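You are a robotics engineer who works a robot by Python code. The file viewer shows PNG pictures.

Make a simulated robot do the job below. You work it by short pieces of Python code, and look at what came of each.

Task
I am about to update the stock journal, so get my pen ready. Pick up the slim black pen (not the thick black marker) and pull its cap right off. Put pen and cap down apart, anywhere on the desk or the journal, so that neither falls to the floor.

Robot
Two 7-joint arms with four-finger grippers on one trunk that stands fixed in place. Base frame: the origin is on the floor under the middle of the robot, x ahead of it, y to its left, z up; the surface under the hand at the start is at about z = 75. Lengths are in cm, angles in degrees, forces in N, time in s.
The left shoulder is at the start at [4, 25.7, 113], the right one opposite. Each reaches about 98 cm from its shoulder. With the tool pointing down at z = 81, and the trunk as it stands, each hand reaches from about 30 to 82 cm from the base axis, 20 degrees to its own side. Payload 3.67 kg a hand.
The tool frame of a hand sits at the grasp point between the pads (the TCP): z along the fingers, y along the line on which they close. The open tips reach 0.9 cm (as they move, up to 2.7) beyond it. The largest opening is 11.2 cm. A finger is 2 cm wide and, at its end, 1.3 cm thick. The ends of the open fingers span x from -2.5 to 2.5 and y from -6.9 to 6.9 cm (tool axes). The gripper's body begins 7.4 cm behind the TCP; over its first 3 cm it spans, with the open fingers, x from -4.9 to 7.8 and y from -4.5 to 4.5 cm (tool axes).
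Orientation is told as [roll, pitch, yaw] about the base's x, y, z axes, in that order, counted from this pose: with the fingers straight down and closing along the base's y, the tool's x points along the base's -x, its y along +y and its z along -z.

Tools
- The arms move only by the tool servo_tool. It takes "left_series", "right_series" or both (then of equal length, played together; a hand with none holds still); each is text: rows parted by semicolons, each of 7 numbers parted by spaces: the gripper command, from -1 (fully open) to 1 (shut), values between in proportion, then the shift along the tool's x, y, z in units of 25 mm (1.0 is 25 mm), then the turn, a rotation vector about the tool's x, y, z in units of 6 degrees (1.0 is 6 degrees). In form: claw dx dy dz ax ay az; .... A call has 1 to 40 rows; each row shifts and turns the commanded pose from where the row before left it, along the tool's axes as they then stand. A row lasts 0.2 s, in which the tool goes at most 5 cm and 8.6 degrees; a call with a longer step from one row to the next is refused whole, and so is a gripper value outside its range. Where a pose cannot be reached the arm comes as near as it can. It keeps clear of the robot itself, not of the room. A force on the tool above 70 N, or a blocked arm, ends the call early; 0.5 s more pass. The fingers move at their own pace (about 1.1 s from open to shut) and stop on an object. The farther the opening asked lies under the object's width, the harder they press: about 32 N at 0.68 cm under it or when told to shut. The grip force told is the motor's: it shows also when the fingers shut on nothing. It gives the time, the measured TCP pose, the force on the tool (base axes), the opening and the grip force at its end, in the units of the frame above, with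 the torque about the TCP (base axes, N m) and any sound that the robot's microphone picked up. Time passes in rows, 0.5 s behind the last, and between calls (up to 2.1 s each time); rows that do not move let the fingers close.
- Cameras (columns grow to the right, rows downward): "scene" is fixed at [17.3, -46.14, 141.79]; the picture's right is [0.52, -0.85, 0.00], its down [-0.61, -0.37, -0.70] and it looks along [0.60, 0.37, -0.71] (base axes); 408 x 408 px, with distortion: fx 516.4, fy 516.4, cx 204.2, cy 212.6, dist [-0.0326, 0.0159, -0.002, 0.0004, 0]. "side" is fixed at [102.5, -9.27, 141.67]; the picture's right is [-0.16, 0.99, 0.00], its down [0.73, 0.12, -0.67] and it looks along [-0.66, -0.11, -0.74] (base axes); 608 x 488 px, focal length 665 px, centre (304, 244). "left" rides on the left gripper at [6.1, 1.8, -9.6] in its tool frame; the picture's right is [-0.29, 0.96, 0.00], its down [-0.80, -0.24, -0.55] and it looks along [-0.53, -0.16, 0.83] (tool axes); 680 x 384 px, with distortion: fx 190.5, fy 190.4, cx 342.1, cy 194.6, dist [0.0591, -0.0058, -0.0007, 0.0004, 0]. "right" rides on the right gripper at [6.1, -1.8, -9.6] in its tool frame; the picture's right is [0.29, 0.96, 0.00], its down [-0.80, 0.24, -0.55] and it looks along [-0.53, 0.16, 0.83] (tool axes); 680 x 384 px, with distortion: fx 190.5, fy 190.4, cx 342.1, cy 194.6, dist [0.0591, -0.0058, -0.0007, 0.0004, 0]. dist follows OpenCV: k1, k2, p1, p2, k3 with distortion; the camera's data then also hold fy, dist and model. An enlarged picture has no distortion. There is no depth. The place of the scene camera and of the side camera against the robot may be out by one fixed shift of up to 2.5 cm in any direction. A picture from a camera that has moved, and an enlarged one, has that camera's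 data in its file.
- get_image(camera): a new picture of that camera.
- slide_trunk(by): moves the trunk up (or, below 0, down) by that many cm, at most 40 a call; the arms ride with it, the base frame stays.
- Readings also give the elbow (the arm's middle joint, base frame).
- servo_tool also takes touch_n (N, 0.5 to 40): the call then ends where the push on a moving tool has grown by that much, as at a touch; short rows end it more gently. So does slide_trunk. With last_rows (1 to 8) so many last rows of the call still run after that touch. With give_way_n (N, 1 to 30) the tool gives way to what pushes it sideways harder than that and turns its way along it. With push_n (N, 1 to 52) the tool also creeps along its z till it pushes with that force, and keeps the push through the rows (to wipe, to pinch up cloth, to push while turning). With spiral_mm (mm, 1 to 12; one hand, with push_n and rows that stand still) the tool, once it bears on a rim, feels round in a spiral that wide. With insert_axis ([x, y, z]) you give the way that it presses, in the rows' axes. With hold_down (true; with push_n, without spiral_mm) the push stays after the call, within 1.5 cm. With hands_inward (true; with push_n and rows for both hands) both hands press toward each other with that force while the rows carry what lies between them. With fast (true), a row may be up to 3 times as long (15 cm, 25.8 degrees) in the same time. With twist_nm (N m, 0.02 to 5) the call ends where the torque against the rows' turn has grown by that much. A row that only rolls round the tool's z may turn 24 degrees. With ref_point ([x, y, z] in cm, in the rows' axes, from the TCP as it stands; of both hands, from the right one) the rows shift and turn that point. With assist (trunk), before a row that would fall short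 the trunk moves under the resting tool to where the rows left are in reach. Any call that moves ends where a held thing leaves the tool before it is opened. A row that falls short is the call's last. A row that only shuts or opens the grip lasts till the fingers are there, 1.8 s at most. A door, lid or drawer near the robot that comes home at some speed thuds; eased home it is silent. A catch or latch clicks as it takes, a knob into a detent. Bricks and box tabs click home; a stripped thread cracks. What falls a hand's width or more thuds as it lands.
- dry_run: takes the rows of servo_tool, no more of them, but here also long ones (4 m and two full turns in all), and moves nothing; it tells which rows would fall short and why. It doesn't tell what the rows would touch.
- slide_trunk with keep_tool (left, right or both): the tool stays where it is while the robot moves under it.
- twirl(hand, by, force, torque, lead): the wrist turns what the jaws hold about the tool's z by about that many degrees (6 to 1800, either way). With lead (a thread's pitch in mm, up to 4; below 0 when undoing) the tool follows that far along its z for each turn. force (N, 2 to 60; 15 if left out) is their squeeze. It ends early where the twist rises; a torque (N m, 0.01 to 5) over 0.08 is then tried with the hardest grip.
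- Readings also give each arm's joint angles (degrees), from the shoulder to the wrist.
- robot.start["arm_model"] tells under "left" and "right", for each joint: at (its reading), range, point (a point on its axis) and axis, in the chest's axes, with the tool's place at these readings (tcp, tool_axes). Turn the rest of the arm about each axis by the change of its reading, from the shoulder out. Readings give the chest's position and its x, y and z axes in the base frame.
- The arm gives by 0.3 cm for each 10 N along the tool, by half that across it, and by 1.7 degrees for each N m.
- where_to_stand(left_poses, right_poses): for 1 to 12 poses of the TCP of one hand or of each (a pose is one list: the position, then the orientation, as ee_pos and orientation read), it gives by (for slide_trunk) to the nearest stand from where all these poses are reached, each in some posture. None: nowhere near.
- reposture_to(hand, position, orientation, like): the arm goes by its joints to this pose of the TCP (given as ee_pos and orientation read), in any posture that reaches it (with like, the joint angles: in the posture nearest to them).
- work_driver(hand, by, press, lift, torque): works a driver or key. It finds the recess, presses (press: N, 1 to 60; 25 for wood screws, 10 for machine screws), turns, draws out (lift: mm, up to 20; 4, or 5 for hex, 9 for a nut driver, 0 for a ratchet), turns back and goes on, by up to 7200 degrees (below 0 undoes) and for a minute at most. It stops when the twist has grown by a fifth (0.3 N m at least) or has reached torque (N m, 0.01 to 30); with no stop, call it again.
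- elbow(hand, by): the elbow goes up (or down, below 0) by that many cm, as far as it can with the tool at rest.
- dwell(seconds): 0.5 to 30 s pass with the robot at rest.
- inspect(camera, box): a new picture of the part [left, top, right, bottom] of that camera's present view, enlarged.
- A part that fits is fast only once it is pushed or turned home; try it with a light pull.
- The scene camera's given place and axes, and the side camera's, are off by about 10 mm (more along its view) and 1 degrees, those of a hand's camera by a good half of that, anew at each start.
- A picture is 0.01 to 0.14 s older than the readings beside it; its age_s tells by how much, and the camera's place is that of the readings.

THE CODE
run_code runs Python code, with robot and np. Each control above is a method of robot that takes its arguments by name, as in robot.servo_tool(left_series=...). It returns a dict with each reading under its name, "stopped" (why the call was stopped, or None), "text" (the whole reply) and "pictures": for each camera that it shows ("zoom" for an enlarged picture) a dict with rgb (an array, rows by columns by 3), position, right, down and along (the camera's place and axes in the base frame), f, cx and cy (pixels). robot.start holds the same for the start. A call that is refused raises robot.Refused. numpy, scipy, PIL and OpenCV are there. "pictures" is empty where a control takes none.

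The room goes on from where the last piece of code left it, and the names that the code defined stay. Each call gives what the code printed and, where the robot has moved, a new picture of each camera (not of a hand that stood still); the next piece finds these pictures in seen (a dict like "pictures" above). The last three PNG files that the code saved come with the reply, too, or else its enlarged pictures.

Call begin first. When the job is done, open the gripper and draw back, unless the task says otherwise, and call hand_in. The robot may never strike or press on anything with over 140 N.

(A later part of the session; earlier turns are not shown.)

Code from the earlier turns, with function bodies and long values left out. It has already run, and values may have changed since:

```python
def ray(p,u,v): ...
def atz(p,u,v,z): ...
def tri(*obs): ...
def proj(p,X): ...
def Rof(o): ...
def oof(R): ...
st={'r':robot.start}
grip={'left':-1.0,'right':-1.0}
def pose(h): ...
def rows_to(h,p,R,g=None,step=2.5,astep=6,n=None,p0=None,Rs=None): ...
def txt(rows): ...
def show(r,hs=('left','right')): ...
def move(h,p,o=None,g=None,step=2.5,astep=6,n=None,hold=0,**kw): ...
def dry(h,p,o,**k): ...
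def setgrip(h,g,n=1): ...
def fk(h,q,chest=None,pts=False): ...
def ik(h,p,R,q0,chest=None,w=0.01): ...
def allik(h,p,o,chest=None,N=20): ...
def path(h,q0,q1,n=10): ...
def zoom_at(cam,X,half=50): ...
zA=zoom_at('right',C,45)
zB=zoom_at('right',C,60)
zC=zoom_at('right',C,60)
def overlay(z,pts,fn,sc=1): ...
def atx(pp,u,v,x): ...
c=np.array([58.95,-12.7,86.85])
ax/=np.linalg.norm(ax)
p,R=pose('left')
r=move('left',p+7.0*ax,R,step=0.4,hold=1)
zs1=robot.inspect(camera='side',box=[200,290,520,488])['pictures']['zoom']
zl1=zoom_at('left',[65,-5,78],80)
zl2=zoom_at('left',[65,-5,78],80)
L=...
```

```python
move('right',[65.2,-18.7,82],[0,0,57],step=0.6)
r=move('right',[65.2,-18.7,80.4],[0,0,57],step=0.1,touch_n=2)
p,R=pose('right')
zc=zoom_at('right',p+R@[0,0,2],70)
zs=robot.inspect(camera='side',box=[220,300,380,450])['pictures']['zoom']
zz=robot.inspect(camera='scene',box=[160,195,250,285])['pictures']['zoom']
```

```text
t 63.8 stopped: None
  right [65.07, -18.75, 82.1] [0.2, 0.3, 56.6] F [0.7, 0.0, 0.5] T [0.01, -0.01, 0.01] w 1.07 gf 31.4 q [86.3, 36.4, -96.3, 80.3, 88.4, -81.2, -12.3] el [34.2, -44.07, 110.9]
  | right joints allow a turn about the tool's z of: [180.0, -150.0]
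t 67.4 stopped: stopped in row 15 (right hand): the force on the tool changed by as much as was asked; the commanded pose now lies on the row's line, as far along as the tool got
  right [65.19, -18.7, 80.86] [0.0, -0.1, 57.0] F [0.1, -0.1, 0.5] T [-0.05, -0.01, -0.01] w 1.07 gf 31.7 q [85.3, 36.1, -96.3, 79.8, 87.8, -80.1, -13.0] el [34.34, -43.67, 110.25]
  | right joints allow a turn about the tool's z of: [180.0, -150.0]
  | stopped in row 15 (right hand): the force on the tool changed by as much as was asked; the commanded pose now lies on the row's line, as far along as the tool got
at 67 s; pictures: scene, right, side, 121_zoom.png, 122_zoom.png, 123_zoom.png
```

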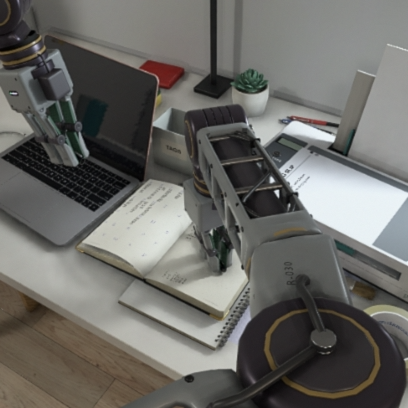

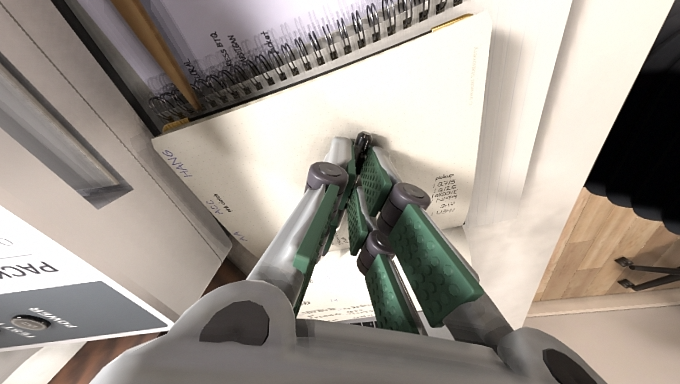

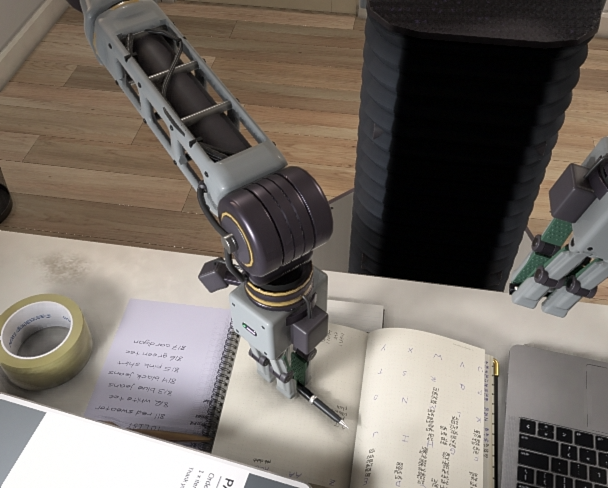

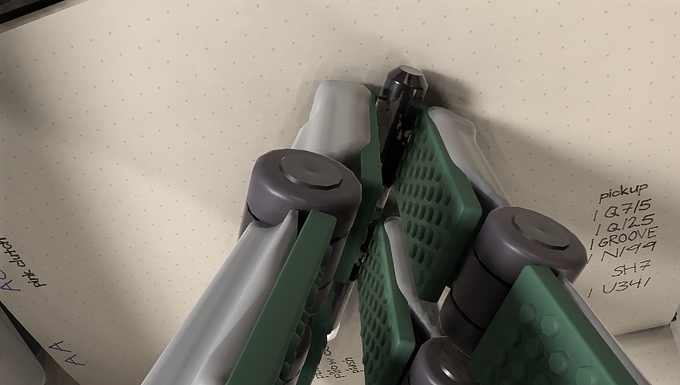

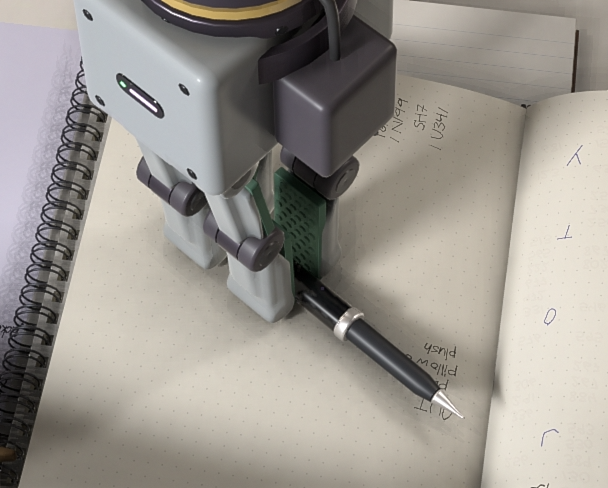

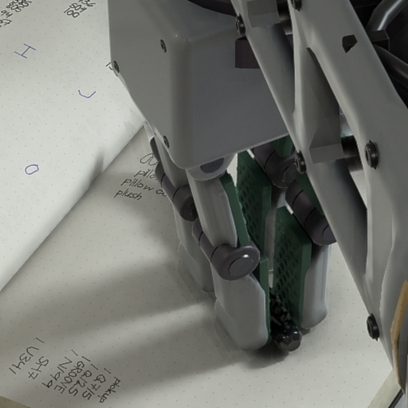

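```python
rows=[[g,0,0,0,0,0,0] for g in (0.9,0.84,0.8,0.76,0.72,0.68,0.62,0.56,0.5,0.5)]
grip['right']=0.5
r=robot.servo_tool(right_series=txt(rows));st['r']=r;show(r,('right',))
p,R=pose('right')
zc=zoom_at('right',p+R@[0,0,2],70)
robot.dwell(seconds=2)
zc=zoom_at('right',p+R@[0,0,2],70)
zs=robot.inspect(camera='side',box=[220,300,380,450])['pictures']['zoom']
```

```text
t 70.3 stopped: None
  right [65.18, -18.71, 80.83] [0.6, 0.0, 57.1] F [-0.9, 0.7, -1.2] T [0.03, 0.0, 0.0] w 2.78 gf 0.0 q [85.1, 36.0, -96.2, 79.5, 88.0, -80.3, -13.3] el [34.41, -43.48, 110.34]
  | right joints allow a turn about the tool's z of: [180.0, -150.0]
at 72 s; pictures: scene, right, side, 127_zoom.png, 130_zoom.png, 131_zoom.png
```

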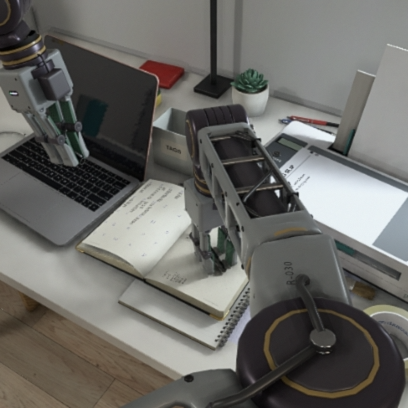

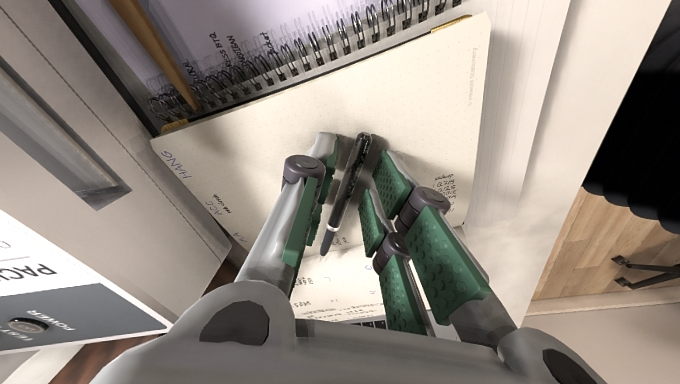

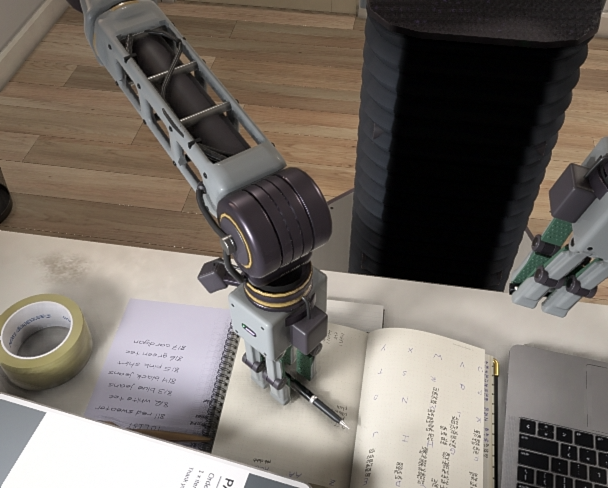

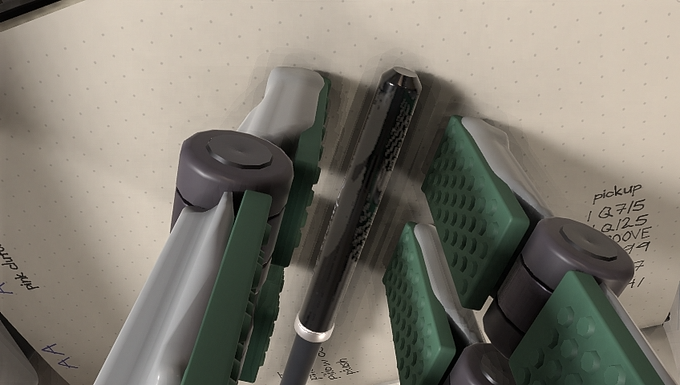

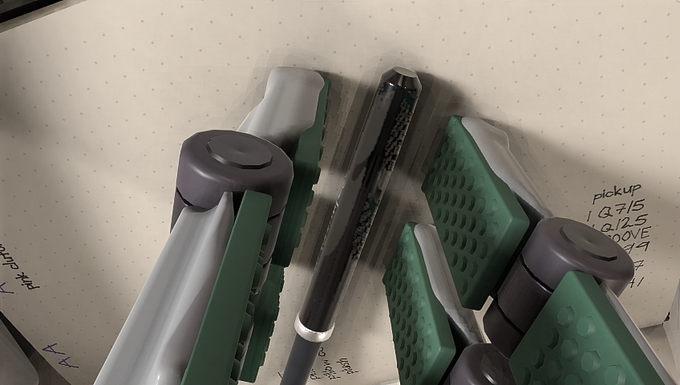

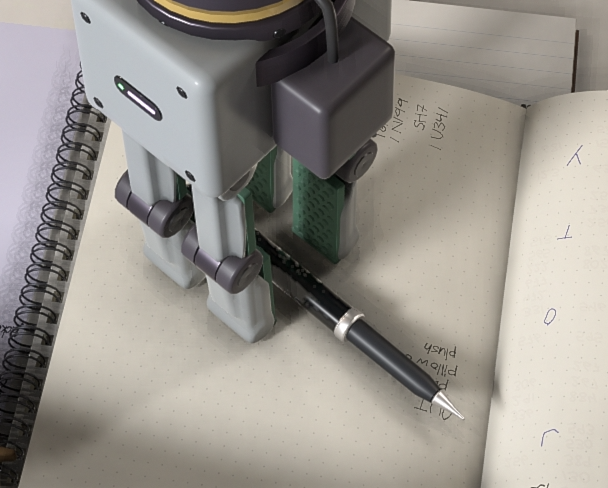

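```python
p,R=pose('right')
move('right',[p[0],p[1],88],[0,0,57],step=0.7)
move('right',[56,-32,98],[0,0,57],g=-1,step=2)
move('left',[63,-3.3,88],[0,-6,-90],step=1.5)
move('left',[63.5,-3.3,84],[0,-6,-90],step=0.8)
p,R=pose('left')
zs=zoom_at('side',p+[0,0,-2],70)
zz=zoom_at('scene',p+[0,0,-2],50)
zr=zoom_at('right',p+[0,0,-2],35)
```

```text
t 75.0 stopped: None
  right [65.14, -18.69, 88.12] [0.0, -0.2, 57.2] F [-0.1, 0.8, -0.4] T [0.01, -0.04, 0.0] w 2.78 gf 0.1 q [89.4, 37.4, -92.6, 82.2, 89.6, -86.6, -12.4] el [33.8, -44.73, 112.7]
  | right joints allow a turn about the tool's z of: [180.0, -160.0]
t 77.4 stopped: None
  right [55.97, -31.83, 97.96] [-0.4, 0.0, 56.7] F [1.1, -0.6, 0.2] T [-0.02, 0.05, -0.02] w 11.21 gf 0.1 q [98.3, 62.1, -89.9, 102.8, 94.8, -96.1, -15.8] el [22.84, -55.15, 115.9]
  | right joints allow a turn about the tool's z of: [190.0, -150.0]
t 79.5 stopped: None
  left [62.96, -3.27, 87.99] [-0.1, -5.9, -90.1] F [0.0, 0.2, -0.4] T [-0.02, 0.0, 0.02] w 1.25 gf 29.2 q [86.1, 14.8, -89.0, 73.2, 89.3, -83.7, -32.0] el [39.0, 31.46, 111.49]
  | left joints allow a turn about the tool's z of: [140.0, -200.0]
t 81.6 stopped: None
  left [63.56, -3.25, 83.83] [0.0, -5.9, -90.1] F [-0.9, 0.5, -0.9] T [0.01, 0.01, 0.02] w 1.25 gf 29.9 q [83.2, 13.8, -89.9, 70.7, 87.3, -81.2, -33.4] el [38.68, 30.97, 109.26]
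  | left joints allow a turn about the tool's z of: [130.0, -200.0]
at 82 s; pictures: scene, right, left, side, 138_zoom.png, 140_zoom.png, 142_zoom.png
```

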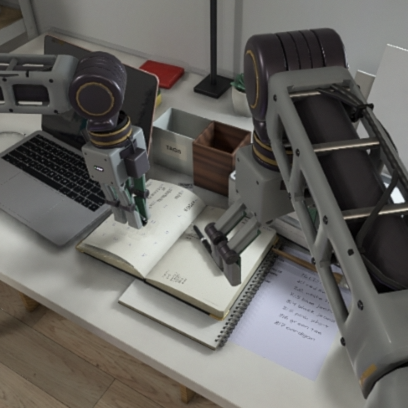

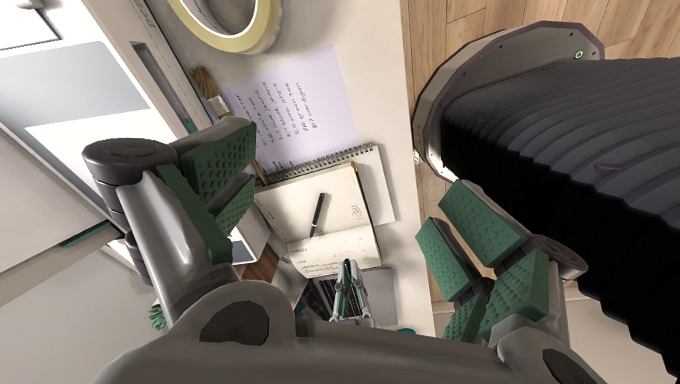

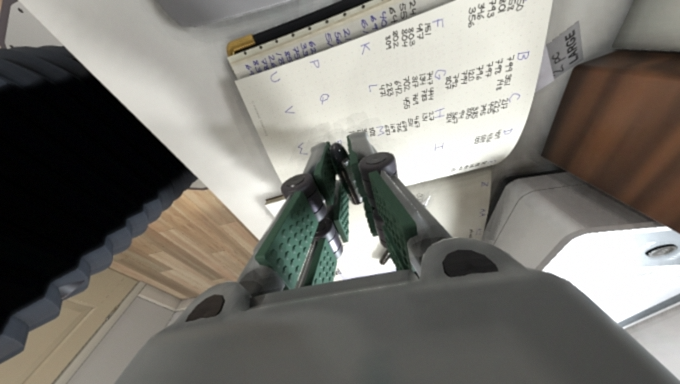

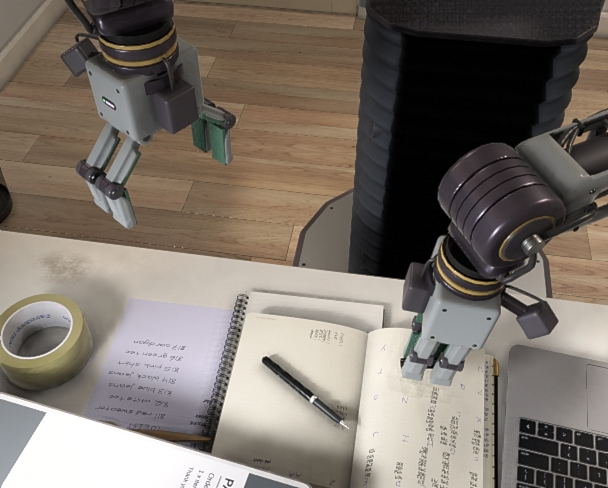

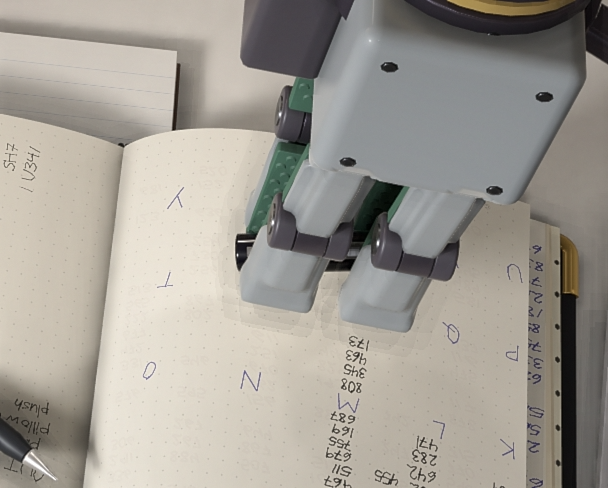

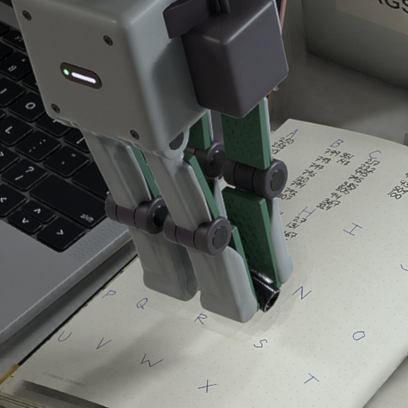

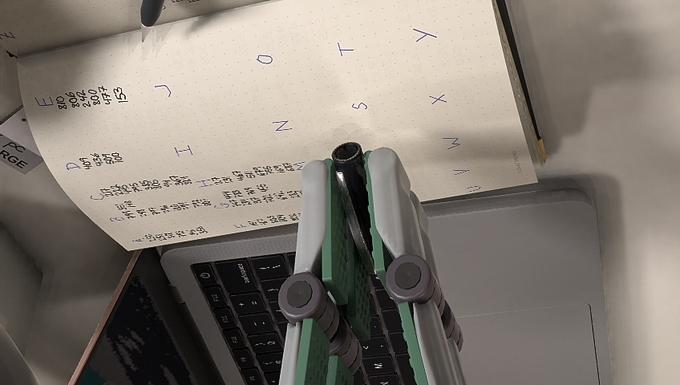

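```python
move('left',[63.8,-3.7,83.0],[0,-6,-90],step=0.4)
r=move('left',[63.8,-3.7,80.5],[0,-6,-90],step=0.1,touch_n=2)
p,R=pose('left')
zs=zoom_at('side',p+[0,0,-2],70)
zz=zoom_at('scene',p+[0,0,-2],50)
zr=zoom_at('right',p+[0,0,-2],35)
```

```text
t 82.5 stopped: None
  left [63.7, -3.72, 83.19] [0.1, -6.2, -89.7] F [0.2, -0.4, 0.1] T [-0.01, -0.05, 0.0] w 1.25 gf 29.7 q [82.5, 13.1, -90.0, 69.6, 86.9, -80.4, -33.3] el [38.78, 30.36, 108.88]
  | left joints allow a turn about the tool's z of: [130.0, -200.0]
t 87.3 stopped: stopped in row 21 (left hand): the force on the tool changed by as much as was asked; the commanded pose now lies on the row's line, as far along as the tool got
  left [63.86, -3.62, 81.22] [0.1, -6.2, -90.1] F [-1.0, 1.2, 2.3] T [-0.03, -0.01, 0.02] w 1.25 gf 29.5 q [80.9, 12.7, -90.4, 68.7, 85.8, -79.2, -34.2] el [38.68, 30.41, 107.68]
  | left joints allow a turn about the tool's z of: [130.0, -210.0]
  | stopped in row 21 (left hand): the force on the tool changed by as much as was asked; the commanded pose now lies on the row's line, as far along as the tool got
at 87 s; pictures: scene, left, side, 147_zoom.png, 149_zoom.png, 151_zoom.png
```

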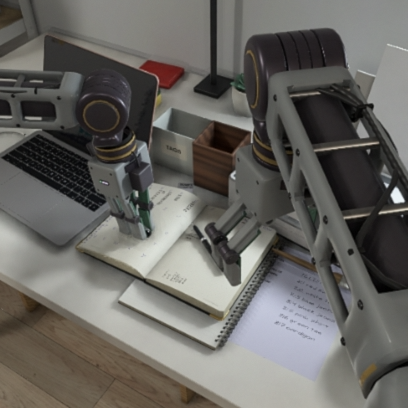

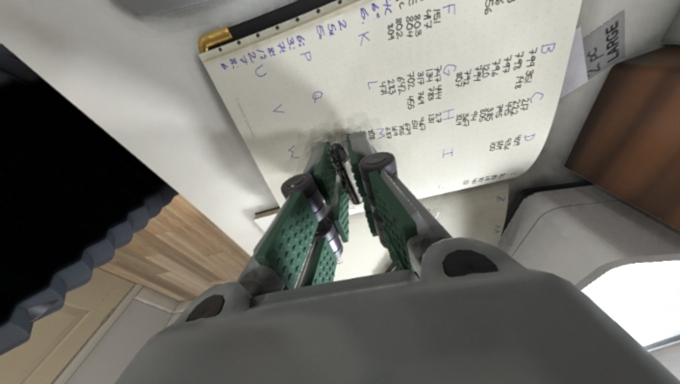

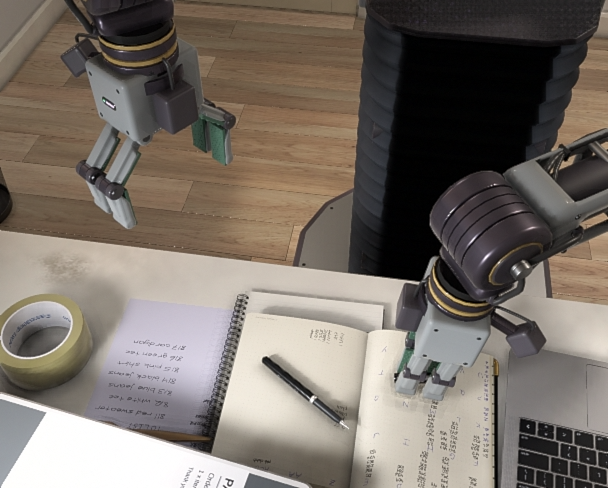

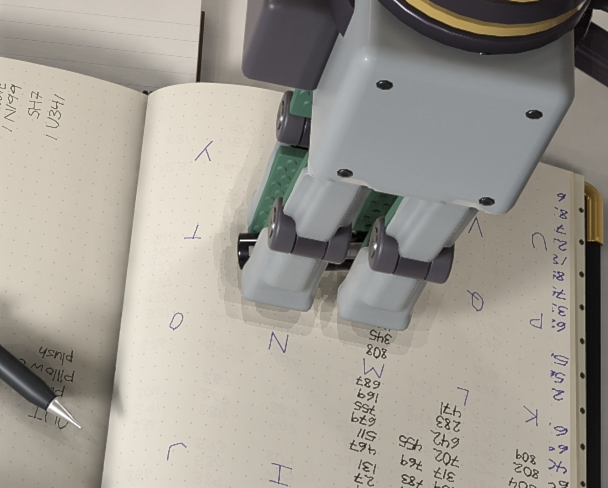

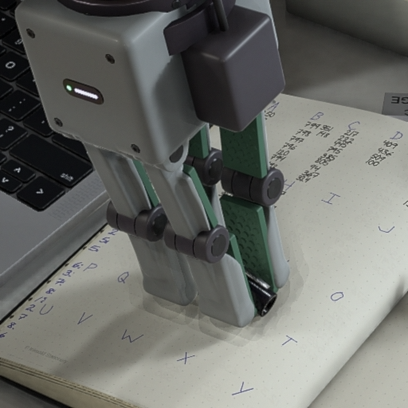

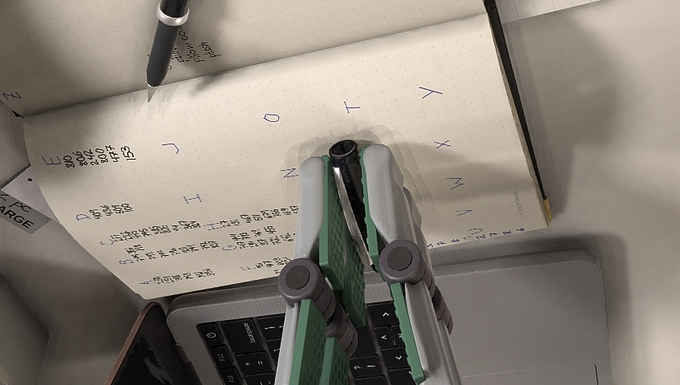

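```python
p,R=pose('left')
move('left',p+[0,0,0.2],R,step=0.07,hold=2)
rows=[[g,0,0,0,0,0,0] for g in (0.88,0.82,0.78,0.75,0.72,0.68,0.64,0.6,0.55,0.5,0.5)]
grip['left']=0.5
r=robot.servo_tool(left_series=txt(rows));st['r']=r;show(r,('left',))
p,R=pose('left')
zl=zoom_at('left',p+[0,0,-2],70)
zz=zoom_at('scene',p+[0,0,-2],50)
zr=zoom_at('right',p+[0,0,-2],35)
```

```text
t 88.4 stopped: None
  left [63.81, -3.6, 81.27] [0.1, -6.2, -90.1] F [-0.3, -0.3, 0.3] T [-0.01, 0.02, 0.0] w 1.26 gf 29.8 q [81.0, 12.7, -90.2, 68.7, 85.9, -79.4, -34.3] el [38.64, 30.51, 107.93]
  | left joints allow a turn about the tool's z of: [130.0, -210.0]
t 91.6 stopped: None
  left [63.81, -3.57, 81.26] [0.1, -6.1, -90.2] F [-0.3, 0.2, -0.6] T [0.02, 0.01, 0.02] w 2.79 gf 0.0 q [81.0, 12.7, -90.2, 68.8, 85.6, -79.4, -34.1] el [38.32, 30.25, 107.99]
  | left joints allow a turn about the tool's z of: [130.0, -210.0]
at 92 s; pictures: scene, left, side, 156_zoom.png, 158_zoom.png, 160_zoom.png
```

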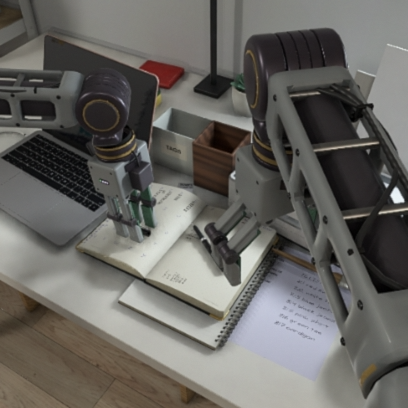

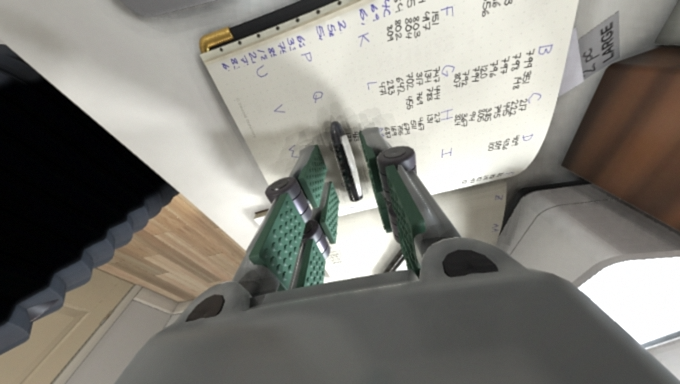

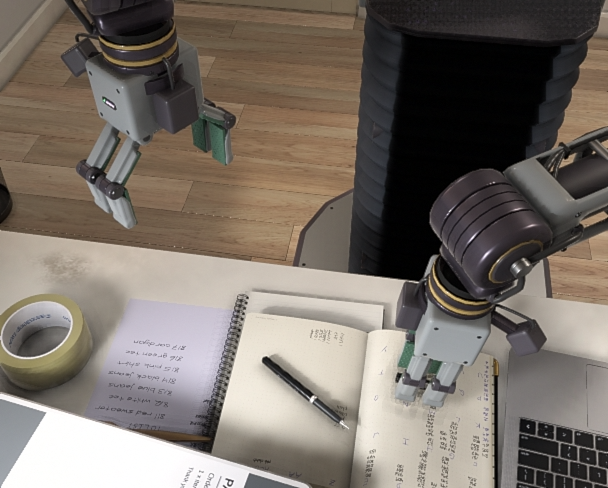

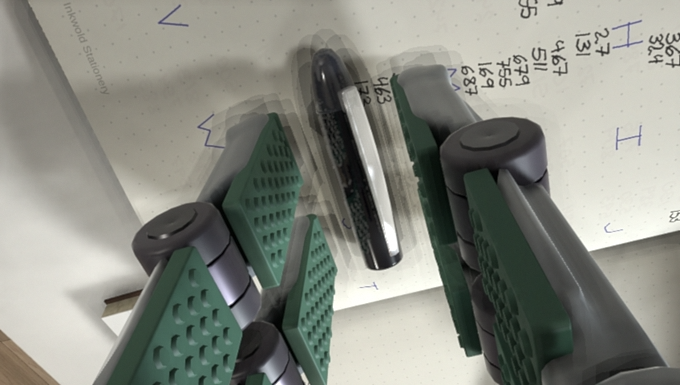

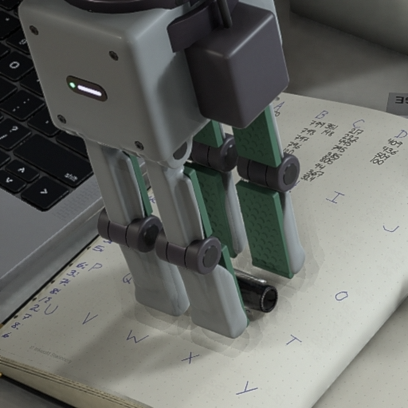

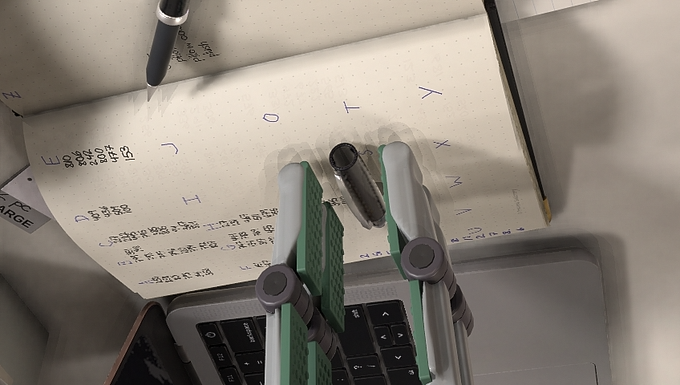

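```python
p,R=pose('left')
move('left',p+[0,0,2],R,step=0.12)
move('left',p+[0,0,9],R,step=0.8)
move('left',[54,10,100],[0,-10,-90],g=-1,step=2)
move('right',[52,-38,100],[0,0,57],step=2)
za=robot.inspect(camera='side',box=[220,300,510,488])['pictures']['zoom']
r=robot.dwell(seconds=5);st['r']=r;show(r)
zb=robot.inspect(camera='side',box=[220,300,510,488])['pictures']['zoom']
zz=robot.inspect(camera='scene',box=[70,160,280,370])['pictures']['zoom']
```

```text
t 95.6 stopped: None
  left [63.69, -3.63, 83.42] [0.1, -6.1, -90.2] F [-0.3, -0.1, 0.2] T [-0.04, 0.0, -0.01] w 2.79 gf 0.0 q [82.2, 13.1, -89.1, 69.8, 86.1, -81.2, -33.6] el [38.63, 30.28, 108.43]
  | left joints allow a turn about the tool's z of: [130.0, -200.0]
t 97.7 stopped: None
  left [63.79, -3.52, 90.4] [0.1, -6.1, -90.2] F [-0.1, -0.6, -0.5] T [0.04, 0.0, 0.01] w 2.79 gf 0.0 q [87.1, 13.7, -86.6, 71.1, 89.4, -86.2, -32.9] el [38.85, 30.78, 111.73]
  | left joints allow a turn about the tool's z of: [130.0, -200.0]
t 100.2 stopped: None
  left [54.17, 9.86, 99.88] [0.0, -9.6, -90.0] F [0.2, 0.0, 0.6] T [-0.02, 0.03, 0.0] w 11.19 gf 0.1 q [89.7, 42.0, -78.6, 103.9, 96.7, -92.3, -27.3] el [32.06, 46.82, 114.64]
  | left joints allow a turn about the tool's z of: [140.0, -200.0]
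t 101.6 stopped: None
  right [52.02, -38.09, 100.0] [0.0, 0.1, 57.1] F [-0.6, -0.3, -0.4] T [-0.03, 0.0, 0.01] w 11.21 gf 0.0 q [95.8, 72.3, -84.1, 107.1, 94.9, -100.2, -21.7] el [17.97, -58.12, 114.96]
  | right joints allow a turn about the tool's z of: [190.0, -150.0]
t 106.6 stopped: None
  left [53.94, 9.87, 99.95] [-0.1, -9.5, -89.9] F [-0.1, 0.1, -1.2] T [0.03, 0.0, -0.02] w 11.19 gf 0.1 q [89.6, 41.7, -77.9, 103.7, 96.9, -93.1, -27.2] el [32.38, 46.43, 114.11]
  right [51.98, -38.11, 100.02] [0.0, 0.1, 57.1] F [-0.1, -0.2, 1.0] T [0.01, 0.0, -0.01] w 11.21 gf 0.0 q [95.8, 72.2, -84.1, 107.2, 94.9, -100.3, -21.6] el [17.97, -58.12, 114.96]
at 107 s; pictures: scene, right, left, side, 166_zoom.png, 168_zoom.png, 169_zoom.png
```

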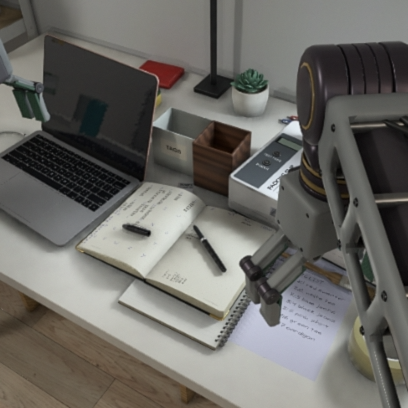

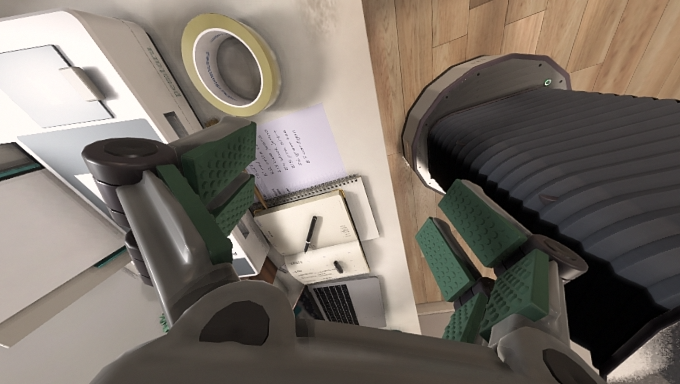

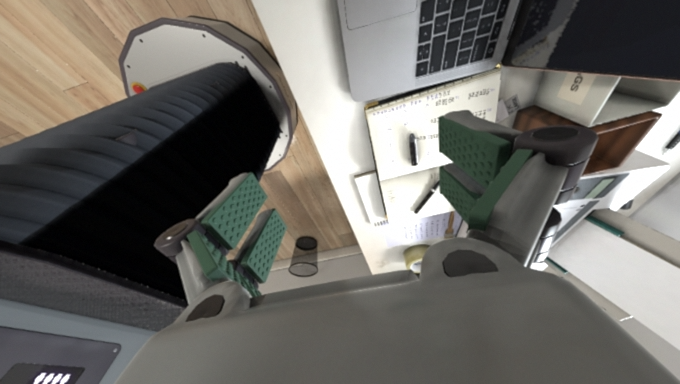

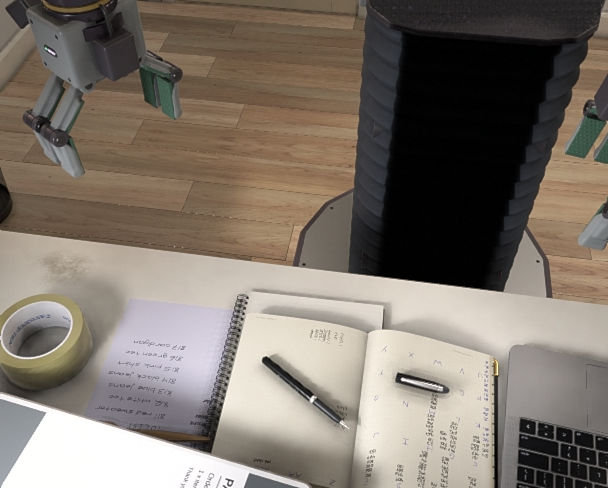

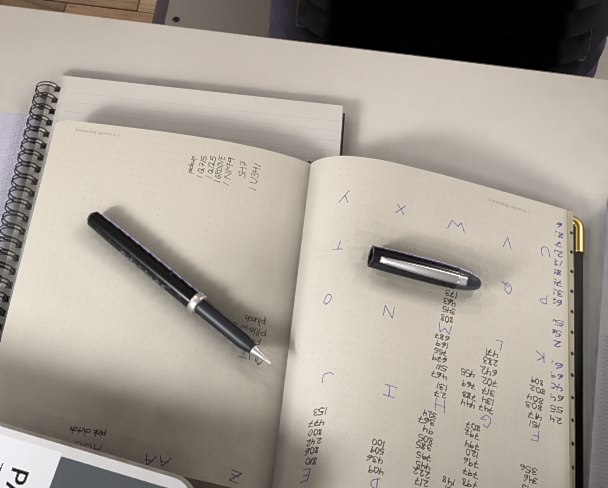

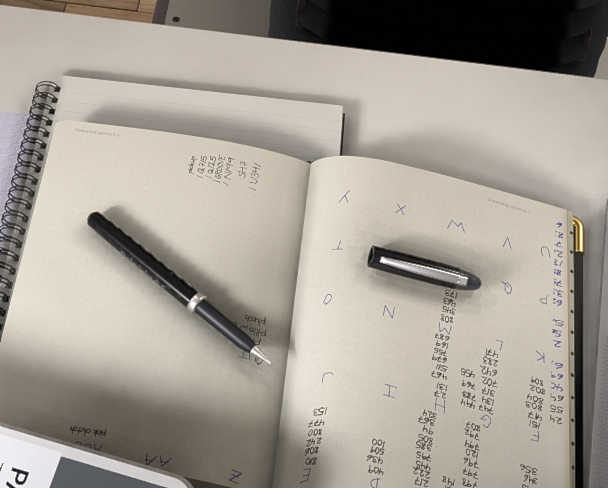

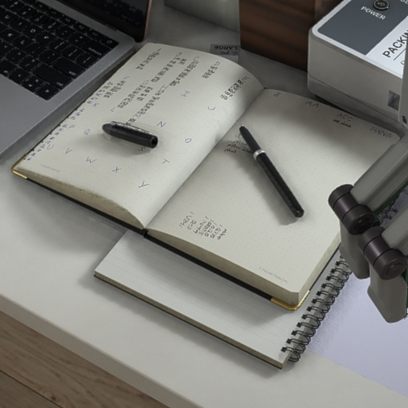

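Request:
hand_in()

```text
Handed in.
```

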